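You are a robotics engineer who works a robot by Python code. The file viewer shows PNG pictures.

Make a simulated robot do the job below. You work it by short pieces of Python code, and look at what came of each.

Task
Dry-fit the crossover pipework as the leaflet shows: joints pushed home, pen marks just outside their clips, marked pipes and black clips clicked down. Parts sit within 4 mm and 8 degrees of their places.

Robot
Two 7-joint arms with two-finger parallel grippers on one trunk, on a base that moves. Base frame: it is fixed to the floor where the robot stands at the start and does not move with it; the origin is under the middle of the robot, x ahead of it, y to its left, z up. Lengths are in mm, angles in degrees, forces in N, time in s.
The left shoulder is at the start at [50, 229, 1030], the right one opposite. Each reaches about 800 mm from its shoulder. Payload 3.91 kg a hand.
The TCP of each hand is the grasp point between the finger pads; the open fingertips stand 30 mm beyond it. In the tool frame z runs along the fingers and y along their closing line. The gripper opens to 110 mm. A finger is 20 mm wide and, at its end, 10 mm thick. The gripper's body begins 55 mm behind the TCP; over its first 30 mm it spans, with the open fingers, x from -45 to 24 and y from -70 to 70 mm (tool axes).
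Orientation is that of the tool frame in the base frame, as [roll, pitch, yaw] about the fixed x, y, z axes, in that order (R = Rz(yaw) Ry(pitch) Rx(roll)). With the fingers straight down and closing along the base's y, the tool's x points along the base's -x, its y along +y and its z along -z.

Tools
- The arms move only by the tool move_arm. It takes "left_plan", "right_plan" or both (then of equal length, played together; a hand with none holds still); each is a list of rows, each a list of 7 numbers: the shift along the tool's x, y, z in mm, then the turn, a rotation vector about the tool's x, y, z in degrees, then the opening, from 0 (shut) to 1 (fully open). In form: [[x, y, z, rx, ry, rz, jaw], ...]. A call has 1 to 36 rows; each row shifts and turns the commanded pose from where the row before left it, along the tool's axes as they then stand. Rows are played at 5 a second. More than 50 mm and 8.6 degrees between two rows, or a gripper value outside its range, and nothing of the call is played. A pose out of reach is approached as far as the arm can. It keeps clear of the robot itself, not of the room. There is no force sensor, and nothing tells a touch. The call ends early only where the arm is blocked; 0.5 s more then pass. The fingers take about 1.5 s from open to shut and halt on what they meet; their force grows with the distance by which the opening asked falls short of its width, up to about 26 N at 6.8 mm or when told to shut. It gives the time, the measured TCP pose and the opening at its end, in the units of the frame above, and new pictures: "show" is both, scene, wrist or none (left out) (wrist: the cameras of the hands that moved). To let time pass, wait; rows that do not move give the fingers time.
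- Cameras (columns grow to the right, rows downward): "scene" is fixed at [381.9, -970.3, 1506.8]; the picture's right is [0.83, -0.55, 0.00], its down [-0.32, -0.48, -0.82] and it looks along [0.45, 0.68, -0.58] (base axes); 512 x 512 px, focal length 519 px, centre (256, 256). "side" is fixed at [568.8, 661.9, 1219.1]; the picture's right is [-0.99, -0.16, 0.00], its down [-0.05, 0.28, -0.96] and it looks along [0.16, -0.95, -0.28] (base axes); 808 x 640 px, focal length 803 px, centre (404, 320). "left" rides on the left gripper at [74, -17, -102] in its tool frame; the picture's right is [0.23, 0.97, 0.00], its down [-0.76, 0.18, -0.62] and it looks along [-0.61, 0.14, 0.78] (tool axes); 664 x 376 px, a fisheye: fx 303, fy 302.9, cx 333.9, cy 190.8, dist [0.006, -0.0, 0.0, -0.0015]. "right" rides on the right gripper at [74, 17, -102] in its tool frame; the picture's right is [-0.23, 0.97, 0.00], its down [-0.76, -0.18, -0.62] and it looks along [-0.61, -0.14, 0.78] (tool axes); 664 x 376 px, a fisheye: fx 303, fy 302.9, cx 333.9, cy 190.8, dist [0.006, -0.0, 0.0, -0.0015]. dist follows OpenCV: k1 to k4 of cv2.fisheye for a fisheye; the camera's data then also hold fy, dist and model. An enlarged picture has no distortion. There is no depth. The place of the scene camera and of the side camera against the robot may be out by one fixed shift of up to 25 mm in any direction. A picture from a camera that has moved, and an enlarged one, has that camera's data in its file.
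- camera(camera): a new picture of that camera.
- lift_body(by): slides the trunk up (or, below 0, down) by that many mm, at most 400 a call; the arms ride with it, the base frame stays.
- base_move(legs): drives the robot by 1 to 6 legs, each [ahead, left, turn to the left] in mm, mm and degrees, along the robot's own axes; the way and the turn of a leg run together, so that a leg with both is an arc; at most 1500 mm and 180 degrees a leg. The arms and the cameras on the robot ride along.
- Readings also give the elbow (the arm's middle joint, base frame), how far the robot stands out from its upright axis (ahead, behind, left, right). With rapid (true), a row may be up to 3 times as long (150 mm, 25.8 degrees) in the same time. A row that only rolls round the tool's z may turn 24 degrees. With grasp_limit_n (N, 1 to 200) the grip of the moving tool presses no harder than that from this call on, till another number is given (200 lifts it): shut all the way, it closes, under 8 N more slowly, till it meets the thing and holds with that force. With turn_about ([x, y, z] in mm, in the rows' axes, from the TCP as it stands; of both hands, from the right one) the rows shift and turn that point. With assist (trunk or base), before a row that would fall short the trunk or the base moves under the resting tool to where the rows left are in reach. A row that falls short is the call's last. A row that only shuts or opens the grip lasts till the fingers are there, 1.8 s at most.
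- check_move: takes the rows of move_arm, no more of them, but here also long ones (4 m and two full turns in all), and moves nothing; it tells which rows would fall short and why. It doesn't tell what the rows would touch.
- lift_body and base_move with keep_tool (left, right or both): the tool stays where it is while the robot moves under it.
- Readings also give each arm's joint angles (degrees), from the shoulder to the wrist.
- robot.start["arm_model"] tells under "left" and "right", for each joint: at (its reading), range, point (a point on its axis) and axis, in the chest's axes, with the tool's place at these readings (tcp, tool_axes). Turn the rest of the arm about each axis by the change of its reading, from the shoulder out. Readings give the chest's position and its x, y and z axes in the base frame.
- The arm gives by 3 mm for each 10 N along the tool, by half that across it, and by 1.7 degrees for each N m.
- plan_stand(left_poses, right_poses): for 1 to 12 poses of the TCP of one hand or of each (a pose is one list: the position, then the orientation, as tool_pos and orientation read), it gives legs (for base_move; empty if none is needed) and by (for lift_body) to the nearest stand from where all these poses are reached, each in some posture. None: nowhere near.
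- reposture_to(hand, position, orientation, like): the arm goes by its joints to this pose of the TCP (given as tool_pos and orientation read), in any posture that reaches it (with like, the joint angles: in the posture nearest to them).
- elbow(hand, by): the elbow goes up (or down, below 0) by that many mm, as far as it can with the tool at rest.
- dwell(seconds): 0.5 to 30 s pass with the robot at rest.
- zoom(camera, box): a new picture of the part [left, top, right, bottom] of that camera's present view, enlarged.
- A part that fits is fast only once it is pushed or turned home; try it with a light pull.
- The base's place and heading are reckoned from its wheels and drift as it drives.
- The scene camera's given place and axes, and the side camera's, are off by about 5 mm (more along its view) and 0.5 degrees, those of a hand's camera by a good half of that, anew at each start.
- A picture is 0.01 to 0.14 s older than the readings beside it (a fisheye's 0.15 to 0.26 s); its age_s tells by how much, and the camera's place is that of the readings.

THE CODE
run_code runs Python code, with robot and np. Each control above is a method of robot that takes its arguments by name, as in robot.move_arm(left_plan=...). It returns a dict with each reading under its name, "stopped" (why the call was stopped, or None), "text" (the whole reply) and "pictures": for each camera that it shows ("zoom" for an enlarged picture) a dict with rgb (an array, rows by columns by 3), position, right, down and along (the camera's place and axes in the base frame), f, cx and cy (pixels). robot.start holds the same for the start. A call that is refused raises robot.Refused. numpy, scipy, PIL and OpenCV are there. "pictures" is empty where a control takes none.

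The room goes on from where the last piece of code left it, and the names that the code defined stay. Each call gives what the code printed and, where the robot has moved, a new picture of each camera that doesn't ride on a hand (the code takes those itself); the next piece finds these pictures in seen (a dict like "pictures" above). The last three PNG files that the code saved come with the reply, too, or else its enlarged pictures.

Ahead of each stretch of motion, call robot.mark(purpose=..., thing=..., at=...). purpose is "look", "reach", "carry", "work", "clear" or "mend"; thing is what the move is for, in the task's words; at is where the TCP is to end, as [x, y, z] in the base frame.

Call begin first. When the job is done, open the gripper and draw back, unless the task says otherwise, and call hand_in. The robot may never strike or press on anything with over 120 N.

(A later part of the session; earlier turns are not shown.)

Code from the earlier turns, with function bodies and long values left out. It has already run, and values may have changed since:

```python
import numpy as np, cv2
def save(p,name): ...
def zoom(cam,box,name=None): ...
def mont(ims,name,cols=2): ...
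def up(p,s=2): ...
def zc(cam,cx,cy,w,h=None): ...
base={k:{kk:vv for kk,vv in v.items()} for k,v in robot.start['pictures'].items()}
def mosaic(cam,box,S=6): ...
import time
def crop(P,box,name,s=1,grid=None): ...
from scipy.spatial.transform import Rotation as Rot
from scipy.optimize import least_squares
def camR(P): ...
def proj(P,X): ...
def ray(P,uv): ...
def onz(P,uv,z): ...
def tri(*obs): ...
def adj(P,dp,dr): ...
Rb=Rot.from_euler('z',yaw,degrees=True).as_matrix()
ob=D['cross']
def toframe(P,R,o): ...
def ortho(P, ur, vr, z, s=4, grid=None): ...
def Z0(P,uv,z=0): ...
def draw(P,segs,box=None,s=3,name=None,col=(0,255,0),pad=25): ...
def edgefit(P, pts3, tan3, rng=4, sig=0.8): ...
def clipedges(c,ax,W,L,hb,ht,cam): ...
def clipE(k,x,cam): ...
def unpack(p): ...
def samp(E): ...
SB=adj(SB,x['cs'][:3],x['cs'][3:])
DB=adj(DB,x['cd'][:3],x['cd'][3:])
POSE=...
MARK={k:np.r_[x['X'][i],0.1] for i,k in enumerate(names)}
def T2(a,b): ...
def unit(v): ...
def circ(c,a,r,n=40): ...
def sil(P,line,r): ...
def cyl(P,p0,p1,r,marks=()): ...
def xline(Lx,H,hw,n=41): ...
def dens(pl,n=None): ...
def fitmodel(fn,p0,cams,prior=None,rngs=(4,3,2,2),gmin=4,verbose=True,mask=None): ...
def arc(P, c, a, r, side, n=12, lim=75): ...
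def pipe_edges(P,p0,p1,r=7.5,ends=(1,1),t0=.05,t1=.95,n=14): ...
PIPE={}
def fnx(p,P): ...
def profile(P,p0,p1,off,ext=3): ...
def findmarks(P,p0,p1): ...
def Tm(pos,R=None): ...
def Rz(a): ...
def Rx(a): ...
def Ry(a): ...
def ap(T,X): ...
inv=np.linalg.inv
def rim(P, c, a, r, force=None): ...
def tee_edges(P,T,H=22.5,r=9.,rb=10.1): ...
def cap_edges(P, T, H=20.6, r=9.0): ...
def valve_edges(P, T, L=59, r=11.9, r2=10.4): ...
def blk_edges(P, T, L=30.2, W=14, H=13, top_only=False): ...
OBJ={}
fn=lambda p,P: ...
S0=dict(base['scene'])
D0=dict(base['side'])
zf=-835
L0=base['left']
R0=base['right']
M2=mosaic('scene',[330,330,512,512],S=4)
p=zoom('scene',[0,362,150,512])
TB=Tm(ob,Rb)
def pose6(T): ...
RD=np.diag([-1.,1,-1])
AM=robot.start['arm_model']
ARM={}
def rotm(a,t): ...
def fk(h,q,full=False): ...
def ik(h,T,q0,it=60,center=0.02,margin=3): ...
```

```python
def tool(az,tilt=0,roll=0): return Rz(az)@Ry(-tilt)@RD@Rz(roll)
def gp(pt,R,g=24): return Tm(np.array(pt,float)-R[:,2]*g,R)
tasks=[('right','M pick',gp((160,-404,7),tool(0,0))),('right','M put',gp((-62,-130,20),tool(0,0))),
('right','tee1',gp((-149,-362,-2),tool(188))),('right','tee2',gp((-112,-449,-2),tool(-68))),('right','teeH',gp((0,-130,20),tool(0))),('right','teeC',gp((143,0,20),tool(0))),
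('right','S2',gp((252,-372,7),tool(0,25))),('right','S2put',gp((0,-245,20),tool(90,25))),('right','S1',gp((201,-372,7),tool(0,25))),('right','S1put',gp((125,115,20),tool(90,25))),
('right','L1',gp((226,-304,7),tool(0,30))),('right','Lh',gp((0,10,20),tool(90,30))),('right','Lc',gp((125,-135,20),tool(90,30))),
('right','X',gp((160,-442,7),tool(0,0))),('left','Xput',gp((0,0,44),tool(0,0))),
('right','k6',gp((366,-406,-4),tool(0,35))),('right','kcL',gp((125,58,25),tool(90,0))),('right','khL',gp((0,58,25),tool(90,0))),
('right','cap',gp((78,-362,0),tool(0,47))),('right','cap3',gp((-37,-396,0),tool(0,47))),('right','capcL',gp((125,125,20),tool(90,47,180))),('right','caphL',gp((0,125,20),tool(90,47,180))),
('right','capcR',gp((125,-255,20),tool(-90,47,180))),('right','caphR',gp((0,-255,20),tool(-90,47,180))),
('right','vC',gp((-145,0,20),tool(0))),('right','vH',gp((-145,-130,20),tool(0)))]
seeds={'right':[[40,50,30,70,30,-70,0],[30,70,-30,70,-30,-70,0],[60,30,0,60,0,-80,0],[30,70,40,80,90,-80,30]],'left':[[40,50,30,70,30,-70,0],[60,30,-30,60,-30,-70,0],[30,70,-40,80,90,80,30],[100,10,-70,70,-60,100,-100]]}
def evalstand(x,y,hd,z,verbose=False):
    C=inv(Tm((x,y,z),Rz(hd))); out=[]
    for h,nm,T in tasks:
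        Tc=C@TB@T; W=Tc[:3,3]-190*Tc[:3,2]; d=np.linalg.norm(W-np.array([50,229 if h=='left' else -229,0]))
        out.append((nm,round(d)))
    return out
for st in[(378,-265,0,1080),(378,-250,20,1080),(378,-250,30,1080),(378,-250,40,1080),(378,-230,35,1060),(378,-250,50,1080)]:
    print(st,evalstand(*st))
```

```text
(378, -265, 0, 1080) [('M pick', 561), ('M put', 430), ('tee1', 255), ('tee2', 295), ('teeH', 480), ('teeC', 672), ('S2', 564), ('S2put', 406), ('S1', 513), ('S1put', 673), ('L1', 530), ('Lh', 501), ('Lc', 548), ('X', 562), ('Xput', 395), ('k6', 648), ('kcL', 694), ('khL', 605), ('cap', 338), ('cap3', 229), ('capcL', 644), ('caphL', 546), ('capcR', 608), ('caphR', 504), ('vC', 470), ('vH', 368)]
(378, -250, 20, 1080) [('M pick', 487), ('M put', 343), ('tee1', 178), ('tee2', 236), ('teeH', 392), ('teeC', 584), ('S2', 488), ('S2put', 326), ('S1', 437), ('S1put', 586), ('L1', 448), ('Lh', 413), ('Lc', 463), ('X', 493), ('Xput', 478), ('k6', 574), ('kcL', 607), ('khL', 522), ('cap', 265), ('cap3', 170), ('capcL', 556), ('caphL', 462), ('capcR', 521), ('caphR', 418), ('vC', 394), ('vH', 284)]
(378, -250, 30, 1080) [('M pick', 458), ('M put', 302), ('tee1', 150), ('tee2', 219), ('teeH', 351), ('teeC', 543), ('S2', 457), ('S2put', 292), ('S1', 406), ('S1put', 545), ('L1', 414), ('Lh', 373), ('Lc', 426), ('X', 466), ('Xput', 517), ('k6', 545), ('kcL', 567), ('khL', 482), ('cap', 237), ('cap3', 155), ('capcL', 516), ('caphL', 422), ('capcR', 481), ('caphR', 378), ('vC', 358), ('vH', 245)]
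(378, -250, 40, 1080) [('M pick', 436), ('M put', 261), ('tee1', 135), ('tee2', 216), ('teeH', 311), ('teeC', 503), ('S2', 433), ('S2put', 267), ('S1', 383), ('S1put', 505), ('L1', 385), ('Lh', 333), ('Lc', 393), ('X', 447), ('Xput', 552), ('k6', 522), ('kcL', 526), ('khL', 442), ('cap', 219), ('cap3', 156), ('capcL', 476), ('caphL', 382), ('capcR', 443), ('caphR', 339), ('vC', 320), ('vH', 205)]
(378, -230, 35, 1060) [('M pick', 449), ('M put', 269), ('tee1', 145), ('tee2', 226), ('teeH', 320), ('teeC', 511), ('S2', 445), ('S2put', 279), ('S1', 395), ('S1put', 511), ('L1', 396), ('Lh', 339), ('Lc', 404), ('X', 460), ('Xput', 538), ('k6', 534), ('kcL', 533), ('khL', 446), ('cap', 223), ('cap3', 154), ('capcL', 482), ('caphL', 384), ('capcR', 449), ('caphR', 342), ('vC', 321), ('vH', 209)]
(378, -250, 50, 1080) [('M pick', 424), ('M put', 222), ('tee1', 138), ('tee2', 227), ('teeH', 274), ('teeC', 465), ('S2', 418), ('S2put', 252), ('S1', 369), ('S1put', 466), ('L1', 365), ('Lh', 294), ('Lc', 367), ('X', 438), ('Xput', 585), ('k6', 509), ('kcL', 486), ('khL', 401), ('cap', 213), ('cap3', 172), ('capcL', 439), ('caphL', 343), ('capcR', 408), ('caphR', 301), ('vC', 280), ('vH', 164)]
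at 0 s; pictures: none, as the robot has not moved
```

```python
def bestik(h,Tc,extra=[]):
    best=None; A=ARM[h]
    for s0 in list(extra)+seeds[h]:
        q,e=ik(h,Tc,s0,it=40)
        m=np.min(np.minimum(q-A['rng'][:,0],A['rng'][:,1]-q))
        sc=m-(100*e if e>1 else 0)
        if best is None or sc>best[0]: best=(sc,q,e,m)
    return best
t=time.time()
for hd in(27,):
  for h,nm,T in tasks:
    line='%-7s'%nm
    for z in(1080,1160,1240):
        C=inv(Tm((378,-250,z),Rz(hd))); sc,q,e,m=bestik(h,C@TB@T)
        line+=' | %s e%.0f m%2.0f'%(np.round(q).astype(int),e,m)
    print(line)
print(time.time()-t)
```

```text
M pick  | [ 61  76 -59  88  83 -93  36] e0 m22 | [ 35  68 -36  85  72 -89  33] e0 m26 | [ 25  59 -29  78  63 -84  29] e0 m31
M put   | [ 79  46 -80 126  85 -96 105] e0 m18 | [ 61  45 -76 123  69 -95 101] e0 m20 | [ 38  39 -63 116  51 -96  91] e0 m19
tee1    | [-16 144 -29 141 -60  25  38] e82 m 3 | [-47 144 -21 141  28 -15 -49] e52 m 3 | [ -22  -20   34  140   -2 -111  158] e0 m 3
tee2    | [  68  -12   86  141  -77 -107  -33] e18 m 3 | [ 69 -16 106 140 -61 -92 -32] e0 m 4 | [ -40   21   34  130   37 -100   84] e0 m14
teeH    | [ 88  47 -90 115  88 -89  93] e0 m26 | [ 62  45 -73 112  71 -94  89] e0 m21 | [ 42  39 -61 105  54 -94  81] e0 m21
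teeC    | [ 80  15 -72  57  73 -98  65] e0 m17 | [ 70  13 -67  53  64 -92  62] e0 m23 | [ 62   8 -61  44  54 -86  56] e0 m29
S2      | [ 42  65 -34  88  56 -80  38] e0 m35 | [ 29  58 -24  84  47 -75  35] e0 m40 | [ 22  47 -17  76  37 -68  29] e0 m47
S2put   | [  4  75  -3 128  90 -78 -26] e0 m16 | [ -5  61  -3 124  75 -78 -33] e0 m20 | [ -9  51  -7 116  65 -74 -42] e0 m28
S1      | [ 30  73 -26 102  58 -80  46] e0 m35 | [ 16  62 -17  98  47 -76  42] e0 m39 | [  9  48  -9  90  35 -71  34] e0 m44
S1put   | [ 73  10 -61  56  72 -78 -25] e0 m33 | [ 65   7 -58  51  65 -72 -30] e0 m30 | [ 59   2 -53  39  60 -65 -40] e0 m25
L1      | [ 42  62 -37 100  47 -83  51] e0 m32 | [ 27  53 -26  95  36 -77  47] e0 m38 | [ 19  41 -18  87  25 -70  40] e0 m45
Lh      | [ 57  35 -57 109  68 -80  -1] e0 m35 | [ 43  31 -53 105  58 -76  -9] e0 m39 | [ 32  27 -49  98  50 -71 -18] e0 m44
Lc      | [ 50  51 -41  96  83 -82 -32] e0 m33 | [ 39  47 -37  92  76 -76 -38] e0 m39 | [ 32  43 -38  84  72 -69 -46] e0 m46
X       | [ 54  79 -51  86  83 -92  30] e0 m23 | [ 29  71 -31  83  74 -88  28] e0 m27 | [ 21  61 -24  75  64 -83  24] e0 m32
Xput    | [  97    2  -97   76  -82   85 -133] e0 m25 | [  88    2 -100   75  -89   80 -133] e0 m25 | [  79    0 -103   69  -96   74 -135] e0 m23
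k6      | [ 51  52 -29  58  45 -66  18] e0 m49 | [ 45  45 -23  50  40 -57  14] e0 m48 | [ 45  36 -16  33  35 -45   5] e0 m31
kcL     | [ 85   5 -78  45  78 -95 -25] e0 m20 | [ 76   3 -74  41  69 -89 -28] e0 m26 | [ 68  -4 -70  27  61 -80 -35] e0 m19
khL     | [ 89  12 -89  80  89 -90   3] e0 m25 | [ 77  11 -87  77  78 -87   2] e0 m28 | [ 65   9 -84  70  66 -84  -3] e0 m31
cap     | [-15  24  24 140  14 -87  24] e0 m 4 | [-34  59   6 132   6 -64  71] e0 m12 | [-29  52  -6 119  -5 -55  73] e0 m25
cap3    | [-25 124 -50 141 -32 -57 159] e91 m 3 | [-19  98 -53 141 -26 -69 132] e26 m 3 | [-12  84 -62 132 -29 -69 126] e0 m12
capcL   | [  97   20 -119   68  -38   28  -46] e0 m28 | [ 70  21 -84  61 -78  38 -39] e0 m44 | [ 62  14 -83  48 -71  35 -54] e0 m37
caphL   | [ 32  -6 -21  97  35 -89 151] e0 m17 | [ 28   2 -29  91  40 -74 150] e0 m22 | [ 23   0 -27  81  39 -64 139] e0 m23
capcR   | [  99   32 -119   80   86 -112  -21] e0 m 3 | [  82   32 -107   74   73 -112  -21] e0 m 3 | [  67   28  -96   63   59 -109  -25] e0 m 6
caphR   | [ 102   35 -120  108   97 -112    5] e0 m 3 | [  87   35 -117  102   86 -110    6] e0 m 5 | [  72   33 -110   93   74 -109    3] e0 m 6
vC      | [ 88  16 -90 113  88 -90 123] e0 m25 | [ 71  16 -89 111  71 -93 120] e0 m22 | [ 52  15 -83 104  54 -95 110] e0 m20
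vH      | [ 83  40 -86 138  86 -94 124] e0 m 6 | [ 58  39 -80 135  65 -99 117] e0 m 9 | [ 40  38 -76 127  48 -97 107] e0 m17
5.770129442214966
at 0 s; pictures: none, as the robot has not moved
```

```python
print('shelf',tri((base['side'],(611,140)),(base['right'],(34,283))))
t2=[('right','tee1 8',gp((-149,-362,-2),tool(8))),('right','tee1 188',gp((-149,-362,-2),tool(188))),('left','tee1 8',gp((-149,-362,-2),tool(8))),('left','tee1 188',gp((-149,-362,-2),tool(188))),('left','teeH',gp((15,-130,20),tool(0))),('left','teeH180',gp((15,-130,20),tool(180))),('right','teeH180',gp((15,-130,20),tool(180))),('right','teeC180',gp((143,0,20),tool(180))),('right','teeC',gp((143,0,20),tool(0))),
('right','tee2 -68',gp((-112,-449,-2),tool(-68))),('right','tee2 112',gp((-112,-449,-2),tool(112))),('right','k1',gp((-158,-292,-2),tool(94))),('right','kcL',gp((125,58,25),tool(90))),('right','k6',gp((366,-406,-4),tool(0,35))),('left','Xput',gp((0,0,44),tool(0,0))),
('right','capcR',gp((125,-255,20),tool(-90,37))),('right','caphR',gp((0,-255,20),tool(-90,37))),('right','capcL',gp((125,125,20),tool(90,37))),('right','cap3',gp((-37,-396,0),tool(0,53,180))),('right','cap3b',gp((-37,-396,0),tool(30,53,180))),('right','cap1',gp((78,-362,0),tool(0,53,180)))]
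for st in((378,-230,22),(378,-230,27)):
  print(st)
  for h,nm,T in t2:
    line='%-5s %-9s'%(h,nm)
    for z in(1180,1260):
        C=inv(Tm((st[0],st[1],z),Rz(st[2]))); sc,q,e,m=bestik(h,C@TB@T)
        line+=' | %s e%.0f m%2.0f'%(np.round(q).astype(int),e,m)
    print(line)
```

```text
shelf (array([ 433.3 , -937.78, 1115.02]), np.float64(6.964647196310915))
(378, -230, 22)
right tee1 8    | [ -31   31   18  141   39 -112   28] e25 m 3 | [-38  29  10 134  29 -96  26] e0 m10
right tee1 188  | [-51 144 -17 141  24 -20 -48] e25 m 3 | [ -19  -20   34  134   -5 -108  153] e0 m 3
left  tee1 8    | [  -6  -20  -74   96  161   97 -124] e182 m 3 | [  -8  -20  -68   87  161   87 -128] e166 m 3
left  tee1 188  | [ -6 -20 -75  96 161  97  56] e182 m 3 | [ -5 -20 -74  85 161  89  59] e164 m 3
left  teeH      | [ 70 -17 -84  56  67 -89  52] e0 m 6 | [  63  -20  -90   46 -115   80 -132] e1 m 3
left  teeH180   | [  82  -18 -102   56  -91   78   54] e0 m 5 | [  63  -20  -89   46 -116   80   47] e1 m 3
right teeH180   | [ 60  40 -73 106  68 -93 -98] e0 m22 | [  50   37  -72   98   58  -86 -103] e0 m29
right teeC180   | [  71    8  -71   48   65  -89 -122] e0 m26 | [  64    2  -68   34   58  -80 -129] e0 m25
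right teeC      | [ 69   7 -67  47  61 -90  57] e0 m25 | [ 62   1 -60  34  51 -82  50] e0 m24
right tee2 -68  | [ -43   39   37  135   52 -102   95] e0 m 9 | [-36  25  29 124  36 -97  82] e0 m18
right tee2 112  | [-48  44  37 135  55 -96 -81] e0 m 9 | [-46  42  23 124  46 -84 -83] e0 m20
right k1        | [ -16   39  -10  141   38 -112  -35] e33 m 3 | [-20  52 -24 136  32 -89 -26] e0 m 8
right kcL       | [ 74  -4 -74  34  67 -86 -33] e0 m19 | [ 65 -19   0  12  -8 -78 -50] e4 m 4
right k6        | [ 52  37 -26  37  39 -52   6] e0 m35 | [ 46  33 -21  27  33 -45   6] e80 m25
left  Xput      | [  86    6 -101   79  -92   78 -127] e0 m29 | [  77    4 -103   72  -99   73 -129] e0 m27
right capcR     | [  38  -17   18   75  -65 -108   86] e0 m 6 | [  33  -11   12   64  -52 -104   99] e0 m11
right caphR     | [  12  -20    4  105  -64 -112   83] e36 m 3 | [  10  -18    3   95  -57 -111   94] e0 m 4
right capcL     | [ 58   5 -52  51  67 -63 -41] e0 m28 | [ 54  -2 -45  34  64 -56 -55] e0 m21
right cap3      | [-11  92 -60 139 -32 -70 -54] e0 m 5 | [-25  75 -46 124 -39 -64 -58] e0 m20
right cap3b     | [-10 105 -66 129 -67 -45 -35] e0 m15 | [-12  88 -65 116 -70 -42 -38] e0 m28
right cap1      | [ -2  79 -42 126  -9 -59 -79] e0 m18 | [ -2  68 -47 112 -20 -54 -76] e0 m32
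(378, -230, 27)
right tee1 8    | [ -36   23   27  141   38 -112   21] e36 m 3 | [-44  21  18 136  27 -95  21] e0 m 8
right tee1 188  | [-52 144 -25 141  -2 -19 -24] e36 m 3 | [-46  90 -15 136  37 -52 -97] e0 m 8
left  tee1 8    | [  -8  -20  -77   95  161   96 -127] e188 m 3 | [  -8  -20  -76   85  161   88 -125] e170 m 3
left  tee1 188  | [ -8 -20 -77  95 161  96  53] e188 m 3 | [ -7 -20 -76  85 161  88  56] e170 m 3
left  teeH      | [  81  -20 -101   51  -93   79 -122] e77 m 3 | [  74  -20 -105   46  -97   73 -121] e115 m 3
left  teeH180   | [  75  -20  -93   51 -103   84   54] e55 m 3 | [  8 -20 -43  87 161  92  16] e160 m 3
right teeH180   | [ 55  47 -68 110  67 -93 -96] e0 m22 | [  46   44  -69  103   58  -86 -100] e0 m29
right teeC180   | [  69   17  -71   57   67  -89 -117] e0 m26 | [  62   12  -69   47   61  -81 -123] e0 m34
right teeC      | [ 67  16 -66  57  62 -92  62] e0 m23 | [ 59  11 -60  47  52 -85  55] e0 m30
right tee2 -68  | [ 63 -13 107 136 -56 -94 -32] e0 m 8 | [-40  18  36 126  35 -97  78] e0 m18
right tee2 112  | [-15 125 -55 136  54 -18 -29] e0 m 8 | [-12 104 -57 126  47 -29 -31] e0 m18
right k1        | [ -24   34    1  141   36 -112  -40] e47 m 3 | [-33  47 -12 138  29 -89 -28] e0 m 6
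right kcL       | [ 73   7 -75  47  69 -88 -26] e0 m27 | [ 64   0 -64  34  54 -81 -34] e0 m23
right k6        | [ 43  44 -20  46  40 -54   9] e0 m44 | [ 48  35 -12  22  36 -40  -4] e0 m20
left  Xput      | [ 72  -1 -82  72  71 -92  46] e0 m22 | [  76   -4 -103   65  -98   73 -134] e0 m19
right capcR     | [  35  -15   22   81  -66 -108   83] e0 m 7 | [  30  -10   18   71  -55 -103   95] e0 m12
right caphR     | [  11  -20   10  109  -65 -112   81] e32 m 3 | [   8  -18    9  100  -58 -110   93] e0 m 5
right capcL     | [ 54  12 -49  60  65 -64 -36] e0 m35 | [ 49   6 -44  47  62 -58 -48] e0 m29
right cap3      | [-12  95 -66 140 -37 -75 -45] e0 m 4 | [-34  77 -42 124 -42 -68 -51] e0 m20
right cap3b     | [-12 106 -73 130 -71 -53 -30] e0 m14 | [-14  90 -70 116 -72 -50 -33] e0 m28
right cap1      | [-14  87 -37 128 -13 -61 -65] e0 m16 | [-11  72 -43 114 -23 -56 -67] e0 m30
at 0 s; pictures: none, as the robot has not moved
```

```python
print('counter leg?',onz(base['side'],np.array([803.,533]),0))
robot.mark(purpose='reach',thing='marked pipe',at=[988,-490,866])
r=robot.lift_body(by=215); print(r['text'])
th=np.radians(24); V=np.array([[np.sin(th),-(1-np.cos(th))],[1-np.cos(th),np.sin(th)]])/th
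leg=np.linalg.solve(V,[373,-234]); print(leg)
r=robot.base_move(legs=[[float(leg[0]),float(leg[1]),24.]]); print(r['text']); last=r
```

```text
counter leg? [ -219.2  -1517.93     0.  ]
t: 3.2
left_tool_pos: [416.2, 1.5, 1348.6]
left_orientation: [180.0, 0.0, 180.0]
left_grip_width: 109.8
left_joint angles: [119.8, 7.6, -75.8, 70.5, -65.8, 115.1, -107.8]
left_elbow: [315.6, 252.2, 1404.7]
right_tool_pos: [322.7, -432.6, 1360.6]
right_orientation: [180.0, -0.1, -179.9]
right_grip_width: 109.9
right_joint angles: [3.6, 122.5, 24.5, 90.6, 126.2, -113.6, 14.7]
right_elbow: [57.0, -484.8, 1420.2]
trunk travel left (down, up): [-465.0, 38.0]
robot x, y, heading: [2.2, -1.6, 0.0]
stands out: [461.0, 295.0, 319.0, 554.0]
chest position: [-0.7, -0.3, 1244.9]
chest axes: [[1.0, 0.0, -0.0001], [0.0, 1.0, 0.0], [0.0001, 0.0, 1.0]]
[ 318.52 -308.69]
t: 6.9
left_tool_pos: [756.3, -60.8, 1348.4]
left_orientation: [-180.0, 0.1, -155.3]
left_grip_width: 109.8
left_joint angles: [119.8, 7.5, -75.8, 70.3, -65.8, 115.2, -108.0]
left_elbow: [563.2, 124.6, 1401.4]
right_tool_pos: [853.4, -493.9, 1359.8]
right_orientation: [179.9, 0.0, -155.3]
right_grip_width: 109.9
right_joint angles: [3.5, 122.6, 24.5, 90.6, 126.2, -113.6, 14.6]
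right_elbow: [632.5, -653.7, 1421.8]
trunk travel left (down, up): [-465.0, 38.0]
robot x, y, heading: [378.9, -235.1, 24.6]
stands out: [462.0, 295.0, 318.0, 554.0]
chest position: [378.7, -235.1, 1245.5]
chest axes: [[0.9083, 0.4183, -0.0002], [-0.4183, 0.9083, 0.0003], [0.0003, -0.0001, 1.0]]
at 7 s; pictures: scene, side
```

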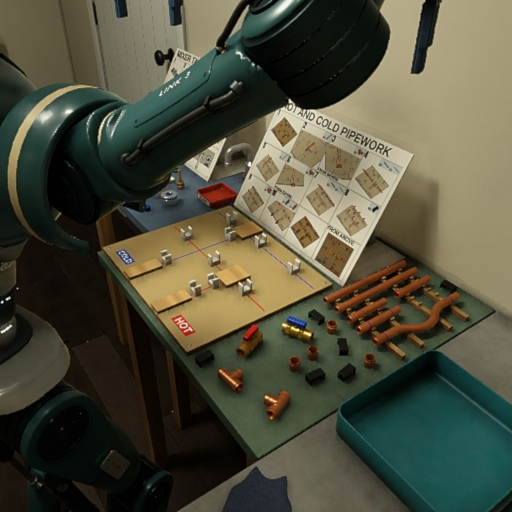

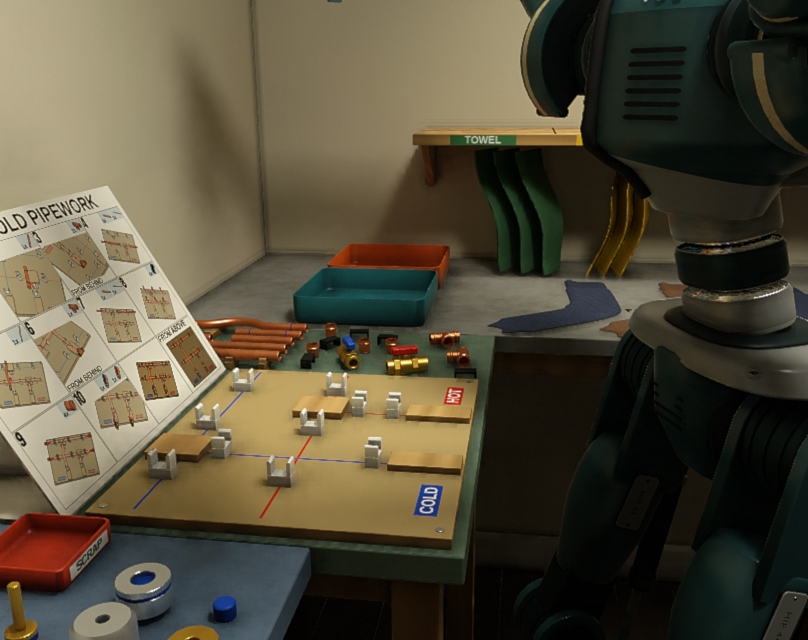

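```python
PL=robot.camera(camera='left')['pictures']['left']; PR=robot.camera(camera='right')['pictures']['right']
def boardwire():
    S=[[MARK['blueL'],MARK['blueR']],[MARK['redL'],MARK['redR']],[MARK[k] for k in('c1','c2','c3','c4','c1')],[MARK[k] for k in('h1','h2','h3','h4','h1')],
       [(-178,135.5,0),(-178,-265,0),(167,-265,0),(167,135.5,0),(-178,135.5,0)]]
    out=[]
    for s in S:
        s=np.array(s,float); out.append(np.concatenate([np.linspace(s[i],s[i+1],10) for i in range(len(s)-1)]))
    return out
def inB(P,T=None):
    T=TB if T is None else T
    return toframe(P,T[:3,:3],T[:3,3])
mont([draw(inB(P),boardwire(),[0,0,664,376],2) for P in(PL,PR)],'a.png',1)
```

```text
at 7 s; pictures: a.png
```

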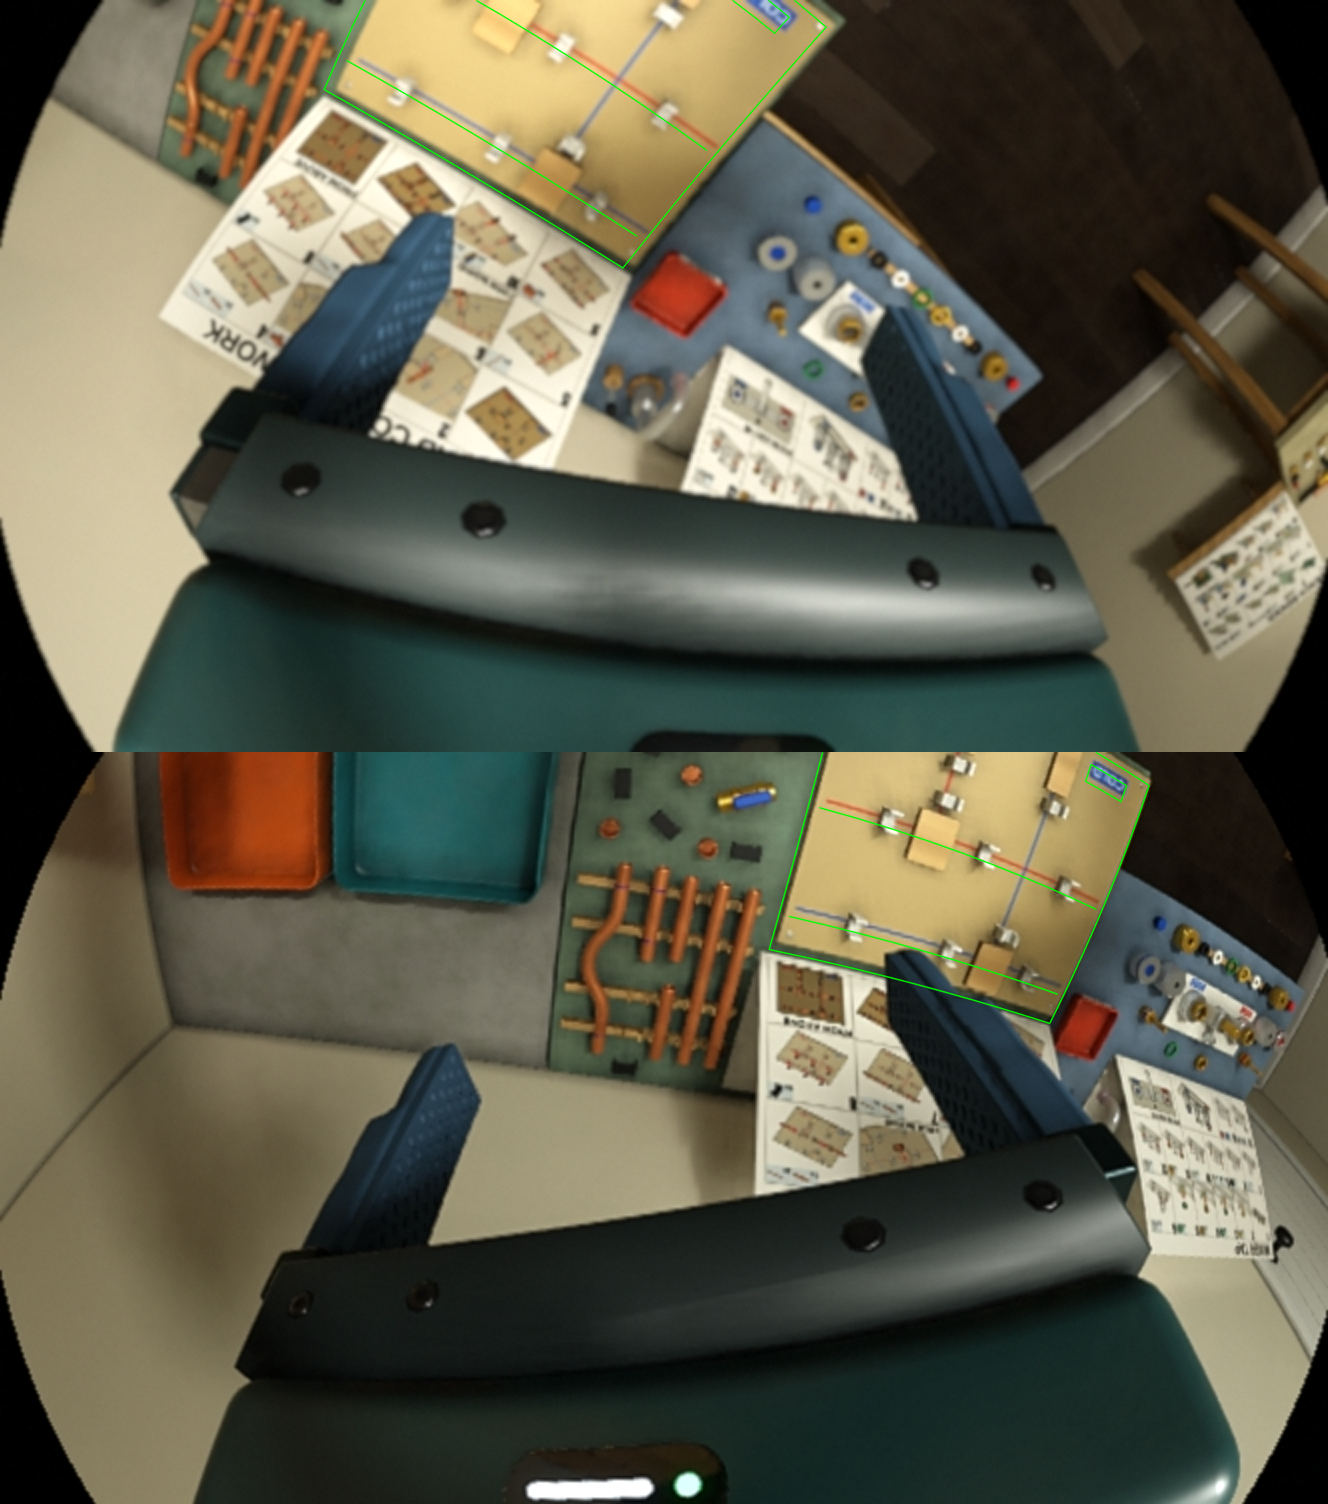

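```python
Z1=zoom('right',[385,0,585,140]); Z2=zoom('left',[160,0,420,140]); Z3=zoom('right',[270,0,410,175])
for Z in(Z1,Z2,Z3): print(Z['rgb'].shape,{k:v for k,v in Z.items() if k!='rgb'})
print({k:v for k,v in PR.items() if k!='rgb'})
draw(inB(Z1),boardwire(),[0,0,2000,2000],2,'a.png');draw(inB(Z2),boardwire(),[0,0,2000,2000],2,'b.png');save(up(Z3),'c.png')
```

```text
(664, 664, 3) {'position': array([ 778.2, -508.7, 1463.1]), 'right': array([-0.2 ,  0.98, -0.  ]), 'down': array([0.77, 0.16, 0.62]), 'along': array([ 0.61,  0.12, -0.78]), 'f': 566.2, 'cx': -97.5, 'cy': 669.5, 'age_s': 0.194}
(664, 664, 3) {'position': array([ 696. , -109.1, 1449.4]), 'right': array([-0.61,  0.79, -0.  ]), 'down': array([0.62, 0.48, 0.62]), 'along': array([ 0.49,  0.38, -0.78]), 'f': 601.7, 'cx': 460.1, 'cy': 635.6, 'age_s': 0.227}
(664, 664, 3) {'position': array([ 778.2, -508.7, 1463.1]), 'right': array([-0.2 ,  0.98, -0.  ]), 'down': array([0.77, 0.16, 0.62]), 'along': array([ 0.61,  0.12, -0.78]), 'f': 958.2, 'cx': 308.1, 'cy': 713.9, 'age_s': 0.194}
{'position': array([ 778.2, -508.7, 1463.1]), 'right': array([-0.2 ,  0.98, -0.  ]), 'down': array([0.77, 0.16, 0.62]), 'along': array([ 0.61,  0.12, -0.78]), 'f': 303.0, 'cx': 333.9, 'cy': 190.8, 'fy': 302.9, 'dist': array([ 0.01, -0.  ,  0.  , -0.  ]), 'model': 'fisheye', 'age_s': 0.194}
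at 7 s; pictures: a.png, b.png, c.png
```

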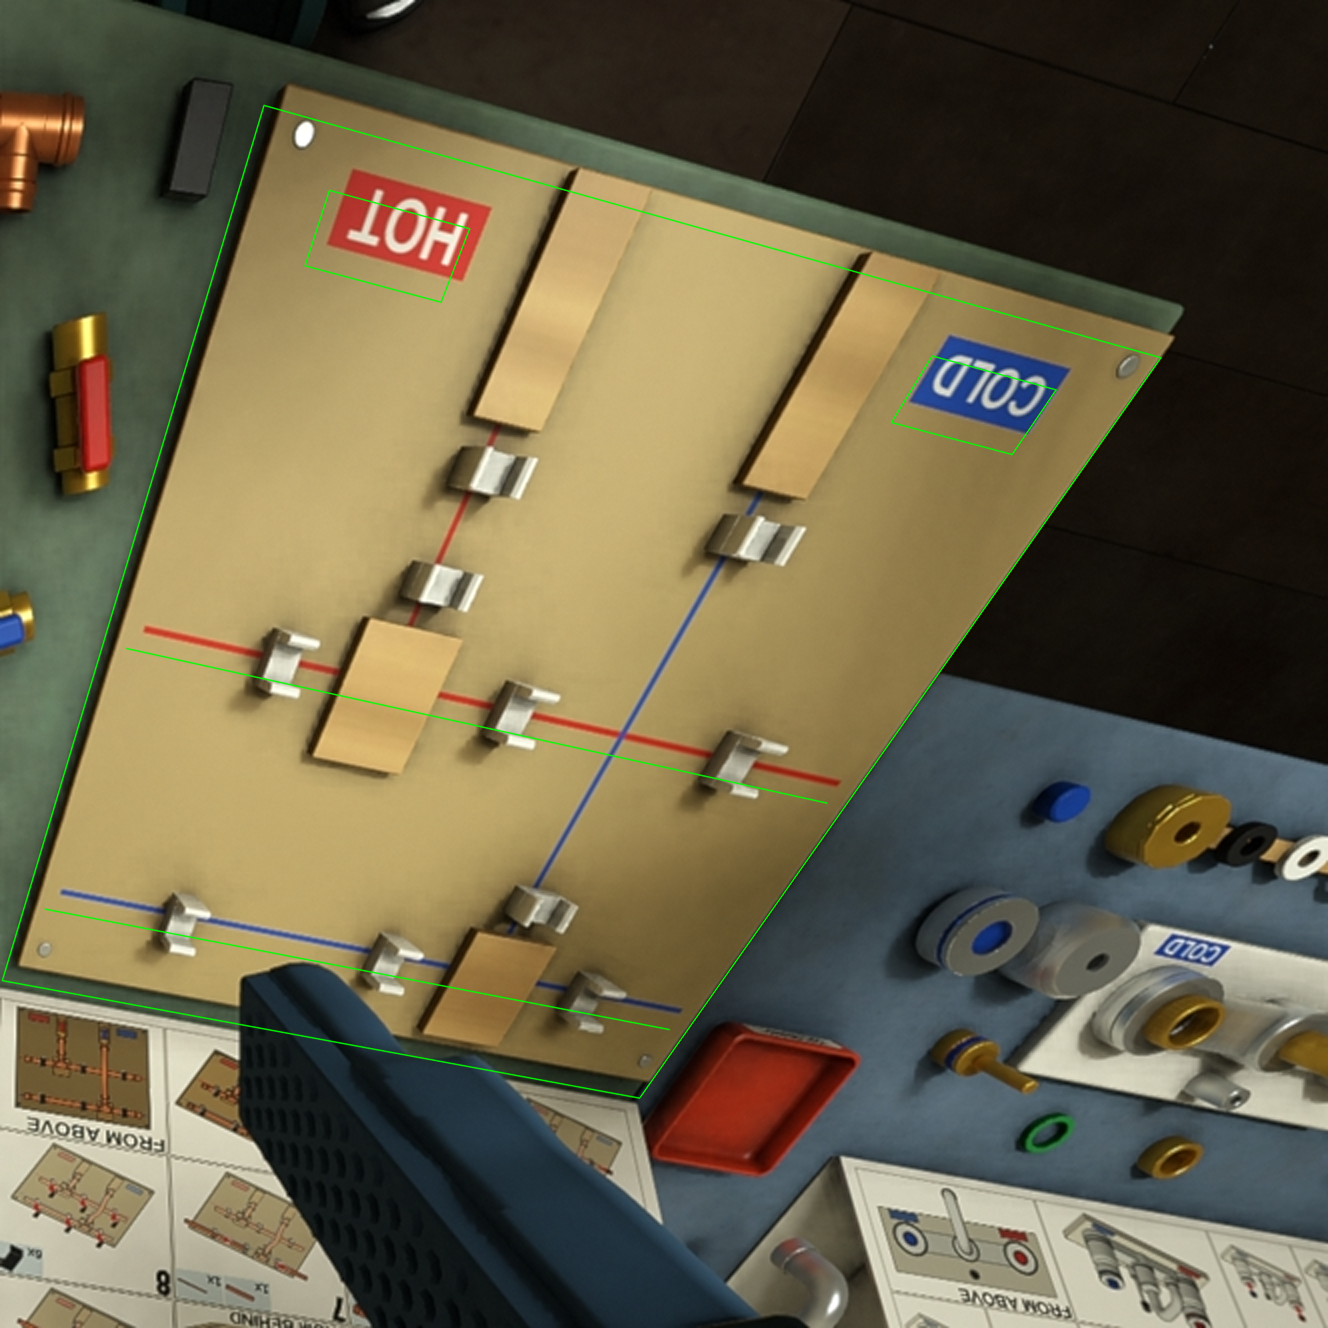

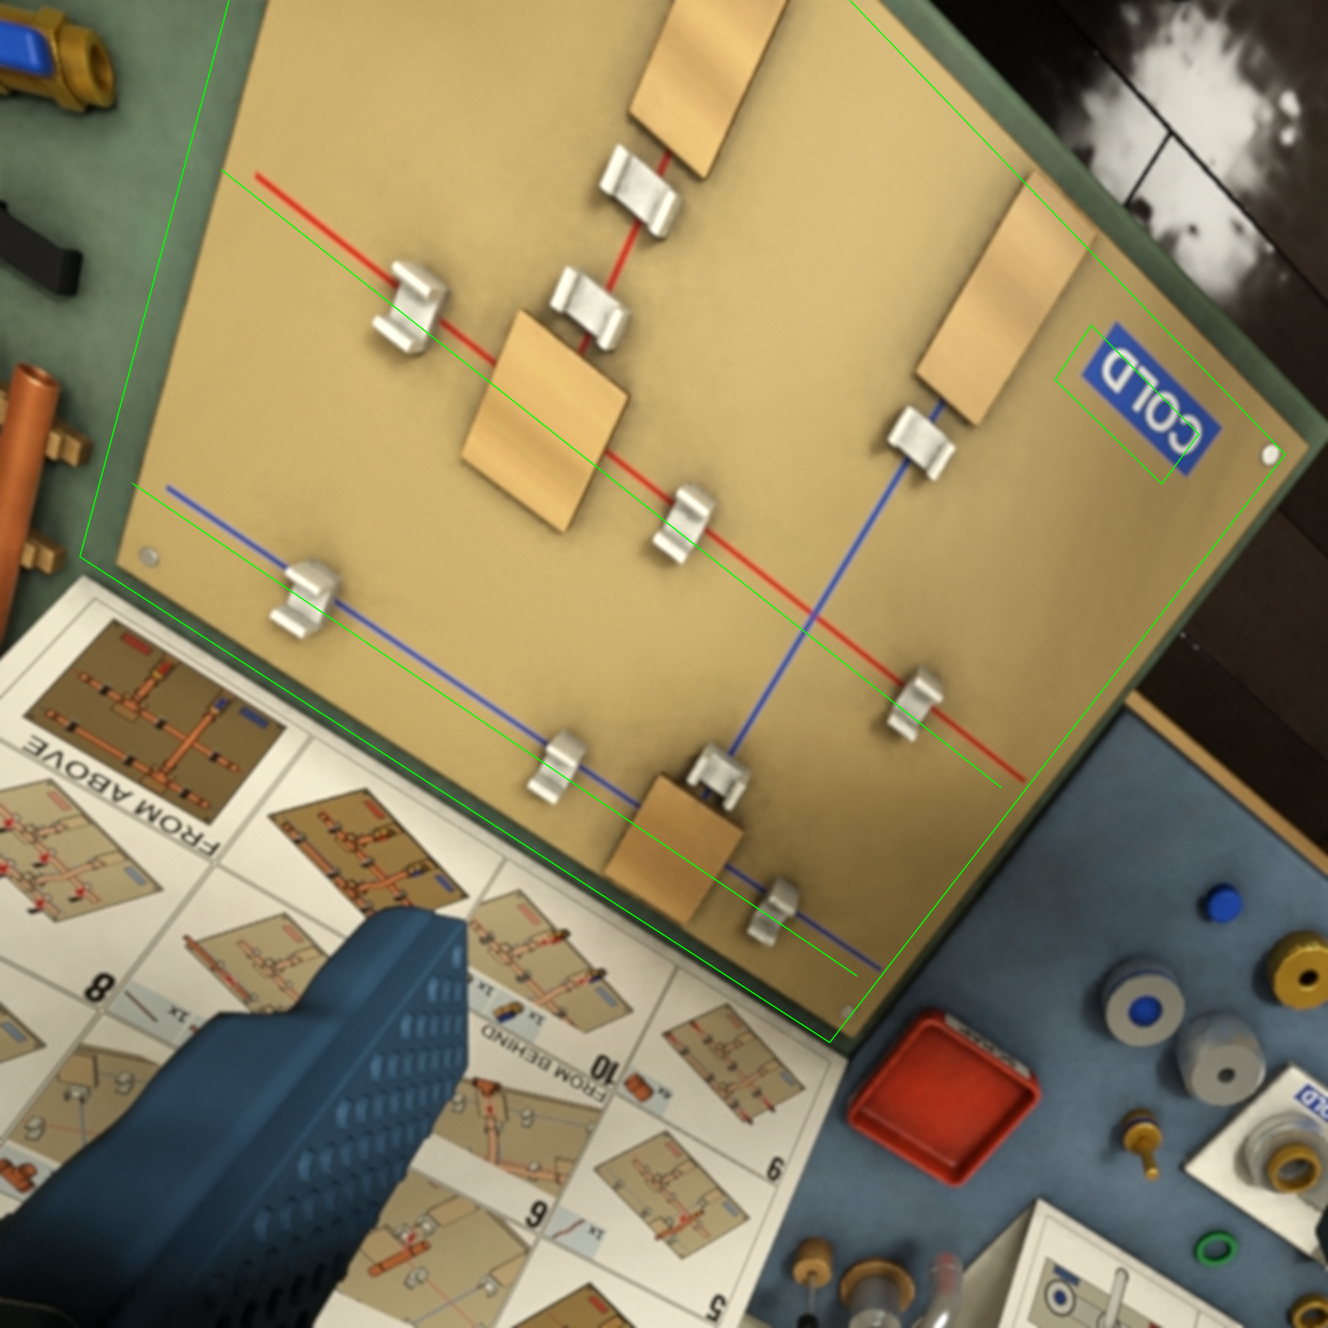

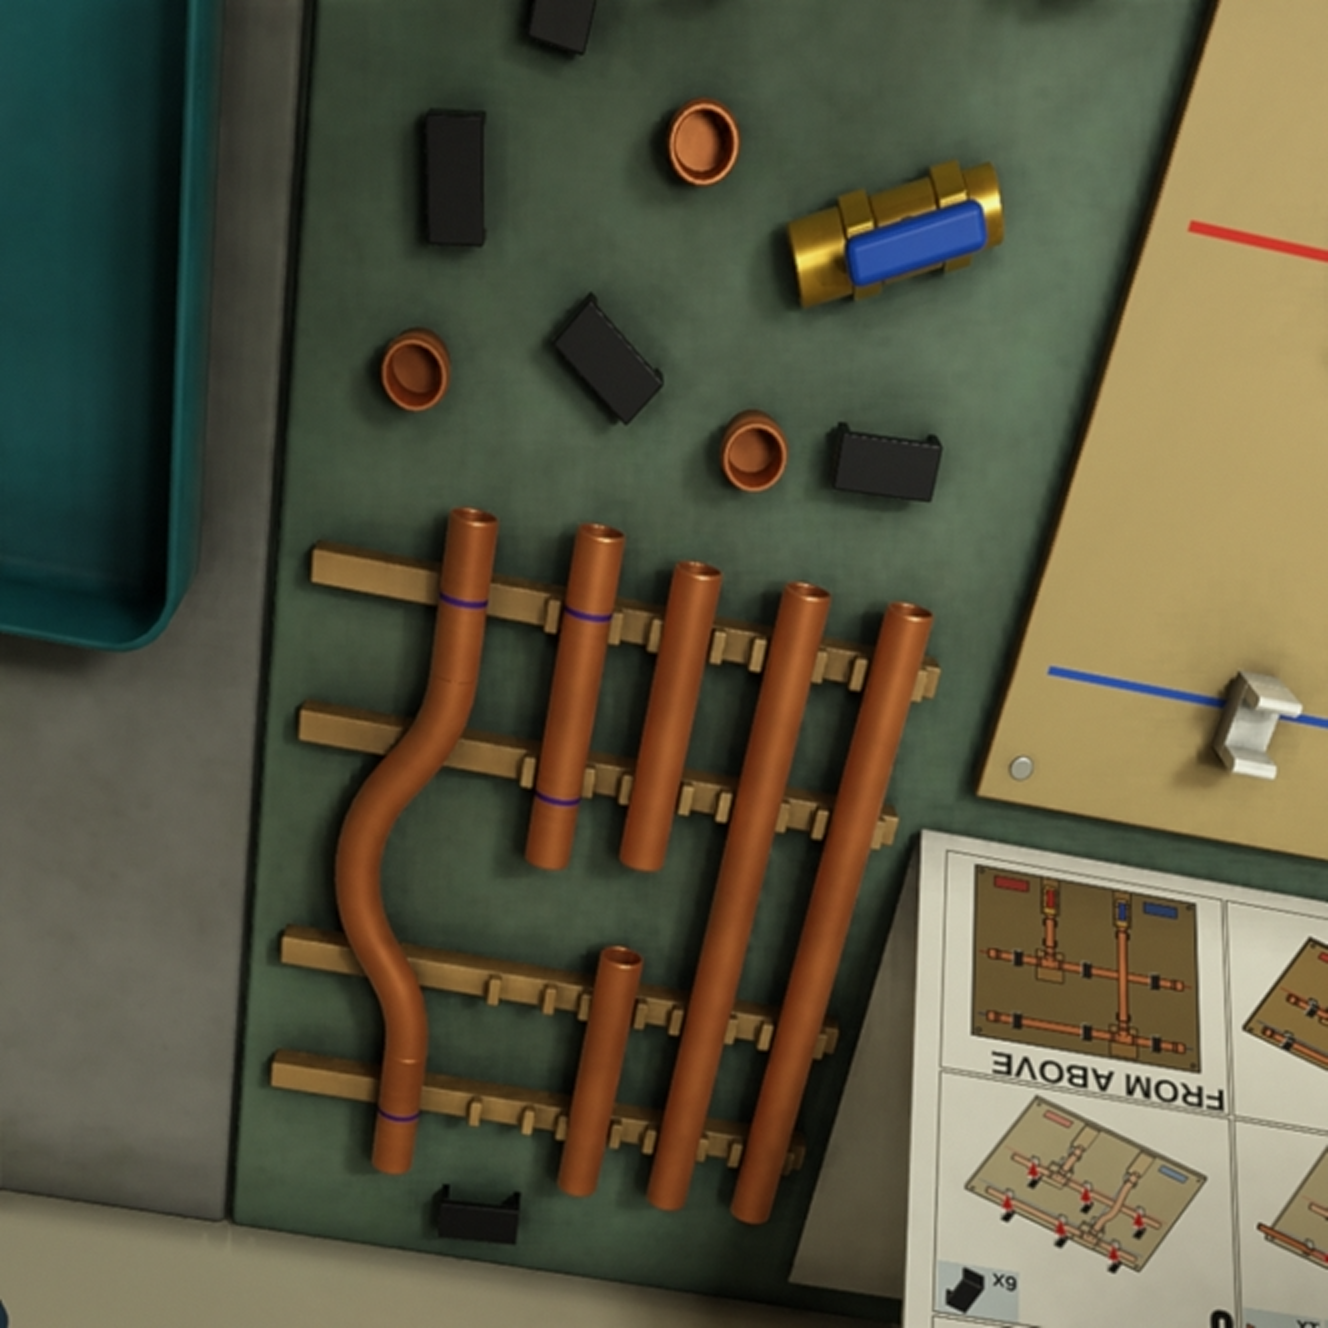

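```python
def rect(u0,u1,v0,v1,z): return [[(u0,v0,z),(u1,v0,z)],[(u1,v0,z),(u1,v1,z)],[(u1,v1,z),(u0,v1,z)],[(u0,v1,z),(u0,v0,z)]]
def seg(a,b,step=4):
    a=np.array(a,float);b=np.array(b,float);L=np.linalg.norm(b-a); n=max(3,int(L/step)); t=np.linspace(min(.2,1.5/L),1-min(.2,1.5/L),n)[:,None]; return a*(1-t)+b*t
# refine static edges in the fixed mosaics
STAT={}
def fitrect(nm,p0,cams=(SB,DB),pz=.5):
    fn=lambda p,P:[seg(*e) for e in rect(*p)]
    p=fitmodel(fn,p0,cams,prior=[2,2,2,2,pz],rngs=(3,2,2)); STAT[nm]=p
fitrect('bH',[-23.8,35.8,-153.5,-105.8,9.3]);fitrect('bC',[101.6,161.2,-23,24.8,9.3]);fitrect('vC',[-176,-100.5,-14.8,16.5,7.6]);fitrect('vH',[-176,-100.5,-145.5,-114,7.6])
fitrect('lC',[-161.2,-139.1,40.8,101,.1],pz=.1);fitrect('lH',[-161.2,-139.3,-229.8,-170,.1],pz=.1)
LINES={'r':(0.15,[(125.3,75),(40,8),(-8,-50),(-80,-98),(-158,-172),(-204,-253.5)]),'b':(124.5,[(125,75),(-80,-170),(-204,-253.7)]),'cb':(0,[(-68,-6),(6,68)]),'hb':(-129.6,[(-72,-54)])}
def line_edges(nm,c,w):
    E=[]
    for a,b in LINES[nm][1]:
        for s in(-w/2,w/2):
            E.append(seg((c+s,a,.1),(c+s,b,.1)) if nm in('r','b') else seg((a,c+s,.1),(b,c+s,.1)))
    return E
LP={}
for nm in LINES: LP[nm]=fitmodel(lambda p,P:line_edges(nm,p[0],p[1]),[LINES[nm][0],2.5],[SB,DB],rngs=(2,1.5))
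```

```text
Traceback (most recent call last):
  File "code29", line 9, in <module>
    fitrect('bH',[-23.8,35.8,-153.5,-105.8,9.3]);fitrect('bC',[101.6,161.2,-23,24.8,9.3]);fitrect('vC',[-176,-100.5,-14.8,16.5,7.6]);fitrect('vH',[-176,-100.5,-145.5,-114,7.6])
    ~~~~~~~^^^^^^^^^^^^^^^^^^^^^^^^^^^^^^^^^^^^^
  File "code29", line 8, in fitrect
    p=fitmodel(fn,p0,cams,prior=[2,2,2,2,pz],rngs=(3,2,2)); STAT[nm]=p
  File "code17", line 21, in fitmodel
    s=least_squares(res,p,loss='cauchy',f_scale=.6); p=s.x
  File "code17", line 18, in res
    r=[((proj(P,pts(q,P)[0])-m)*n).sum(1)*ok for P,(m,n,ok) in zip(cams,M)]
         ~~~~~~~~~~~~~~~~~~~^~
ValueError: operands could not be broadcast together with shapes (52,2) (50,2)
at 7 s; pictures: none, as the robot has not moved
```

```python
def seg(a,b,n=10):
    a=np.array(a,float);b=np.array(b,float);L=np.linalg.norm(b-a); t=np.linspace(min(.2,1.5/L),1-min(.2,1.5/L),n)[:,None]; return a*(1-t)+b*t
fitrect('bH',[-23.8,35.8,-153.5,-105.8,9.3]);fitrect('bC',[101.6,161.2,-23,24.8,9.3]);fitrect('vC',[-176,-100.5,-14.8,16.5,7.6]);fitrect('vH',[-176,-100.5,-145.5,-114,7.6])
fitrect('lC',[-161.2,-139.1,40.8,101,.1],pz=.1);fitrect('lH',[-161.2,-139.3,-229.8,-170,.1],pz=.1)
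LINES={'r':(0.15,[(125.3,75),(36,8),(-8,-30),(-78,-98),(-204,-253.5)]),'b':(124.5,[(125,105),(-80,-145),(-204,-253.7)]),'cb':(0,[(-58,-6),(6,68)]),'hb':(-129.6,[(-66,-54)])}
def line_edges(nm,c,w):
    E=[]
    for a,b in LINES[nm][1]:
        for s in(-w/2,w/2):
            E.append(seg((c+s,a,.1),(c+s,b,.1)) if nm in('r','b') else seg((a,c+s,.1),(b,c+s,.1)))
    return E
LP={}
for nm in LINES: LP[nm]=fitmodel(lambda p,P:line_edges(nm,p[0],p[1]),[LINES[nm][0],2.5],[SB,DB],rngs=(2,1.5))
def static_edges(P=None):
    E=[]
    for k,p in STAT.items(): E+=[seg(*e) for e in rect(*p)]
    for nm in LINES: E+=line_edges(nm,*LP[nm])
    return E
RACK={k:True for k in PIPE}
def rack_edges(P):
    E=[]
    for k,q in PIPE.items():
        if not RACK[k]: continue
        if k=='X': E+=fnx(q,P)
        else: E+=pipe_edges(P,(q[0],q[2],q[4]),(q[1],q[3],q[4]))
    return E
LOOSE={k:True for k in OBJ}
def obj_edges(P,k,T):
    if k.startswith('tee'): return tee_edges(P,T,22.95,9.13)
    if k.startswith('cap'): return cap_edges(P,T,21,9.02)
    if k.startswith('v'): return valve_edges(P,T,58,11,10.2)
    return blk_edges(P,T,30.4,15.65,14.8)
def loose_edges(P): return [e for k in OBJ if LOOSE[k] for e in obj_edges(P,k,OBJ[k])]
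def fitcam(tiles,edges,p0=np.zeros(6),rngs=(6,4,3,2,2),prior=[10,10,10,1,1,1],gmin=3,maskf=None):
    # tiles: pictures in the board frame sharing one pose; returns correction (dp,dr)
    p=np.array(p0,float)
    for rng in rngs:
        M=[]
        for Z in tiles:
            if '_f' not in Z: Z['_f']=[Z['rgb'][...,c].astype(np.float32) for c in range(3)]
            P=adj(Z,p[:3],p[3:]); d=[dens(e) for e in edges(P)]; X=np.concatenate([a for a,b in d]); T=np.concatenate([b for a,b in d])
            uv=proj(P,X); H,W=P['rgb'].shape[:2]; ok=(uv[:,0]>6)&(uv[:,1]>6)&(uv[:,0]<W-6)&(uv[:,1]<H-6)&((X-P['position'])@P['along']>20)
            if maskf is not None: ok&=maskf(P,X)
            X=X[ok];T=T[ok]
            if len(X)==0: M.append((X,None,None)); continue
            m,n,g=edgefit(P,X,T,rng=rng); k=g>gmin; M.append((X[k],m[k],n[k]))
        def res(q):
            r=[((proj(adj(Z,q[:3],q[3:]),X)-m)*n).sum(1) for Z,(X,m,n) in zip(tiles,M) if len(X)]
            return np.concatenate(r+[(q-p0)/np.array(prior)*.5])
        s=least_squares(res,p,loss='cauchy',f_scale=.5); p=s.x
    cov=inv(s.jac.T@s.jac)*.25
    print('cam fit',p.round(2),'med',np.median(np.abs(s.fun[:-6])).round(2),'n',len(s.fun)-6,'sd',np.sqrt(np.diag(cov)).round(2))
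    return p
def pnp(Z,pairs,p0=np.zeros(6)):
    X=np.array([a for a,b in pairs],float); uv=np.array([b for a,b in pairs],float)
    s=least_squares(lambda q:np.r_[(proj(adj(Z,q[:3],q[3:]),X)-uv).ravel(),q/np.array([20,20,20,1,1,1])*.3],p0); print('pnp',s.x.round(2),np.abs(s.fun[:-6]).max().round(1)); return s.x
M_=MARK
z1=inB(Z1); z3=inB(Z3); z2=inB(Z2)
p=pnp(z1,[(M_['redR'],(72,314.5)),(M_['redL'],(420,391.5)),(M_['blueR'],(30.5,446)),(M_['blueL'],(341,505.5)),(M_['h4'],(175.5,84.5)),(M_['c1'],(534.5,184.5)),(M_['cross'],(311,368))])
alledges=lambda P: static_edges()+rack_edges(P)+loose_edges(P)
pR=fitcam([z1,z3],alledges,p,rngs=(3,2,1.5,1.5))
p=pnp(z2,[(M_['redR'],(127.5,87.5)),(M_['redL'],(512.5,390)),(M_['blueR'],(83.5,244)),(M_['blueL'],(440.5,484.5)),(M_['c1'],(611,213.5)),(M_['c4'],(558,160.5)),(M_['cross'],(407,307.5))])
pL=fitcam([z2],alledges,p,rngs=(3,2,1.5,1.5))
P=adj(z3,pR[:3],pR[3:]); draw(P,alledges(P),[0,0,664,664],2,'a.png');
```

```text
fit [ -23.99   35.68 -153.66 -105.73    9.43] med 0.04 n [40, 40]
fit [101.24 161.42 -23.34  25.24   9.41] med 0.05 n [40, 38]
fit [-176.28 -100.53  -15.24   16.67    7.82] med 0.24 n [40, 40]
fit [-176.34 -100.6  -145.69 -113.73    7.82] med 0.2 n [40, 40]
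fit [-161.15 -139.21   41.03  101.04    0.2 ] med 0.06 n [40, 40]
fit [-161.22 -139.33 -229.79 -169.97    0.15] med 0.02 n [40, 40]
fit [0.08 2.63] med 0.21 n [94, 65]
fit [124.49   2.61] med 0.05 n [60, 53]
fit [0.37 2.6 ] med 0.33 n [40, 39]
fit [-129.24    2.48] med 0.39 n [20, 20]
pnp [  9.36 -11.69   6.33   0.35   0.09  -0.04] 0.5
cam fit [  5.19 -11.77   6.4    0.34  -0.29   0.  ] med 0.24 n 1302 sd [0.28 0.26 0.14 0.02 0.02 0.01]
pnp [  3.36 -12.12   5.88   0.39  -0.33  -0.5 ] 0.4
cam fit [ 5.27 -6.61  5.56 -0.12 -0.15 -0.52] med 0.01 n 457 sd [0.85 0.56 0.28 0.05 0.08 0.01]
at 7 s; pictures: a.png
```

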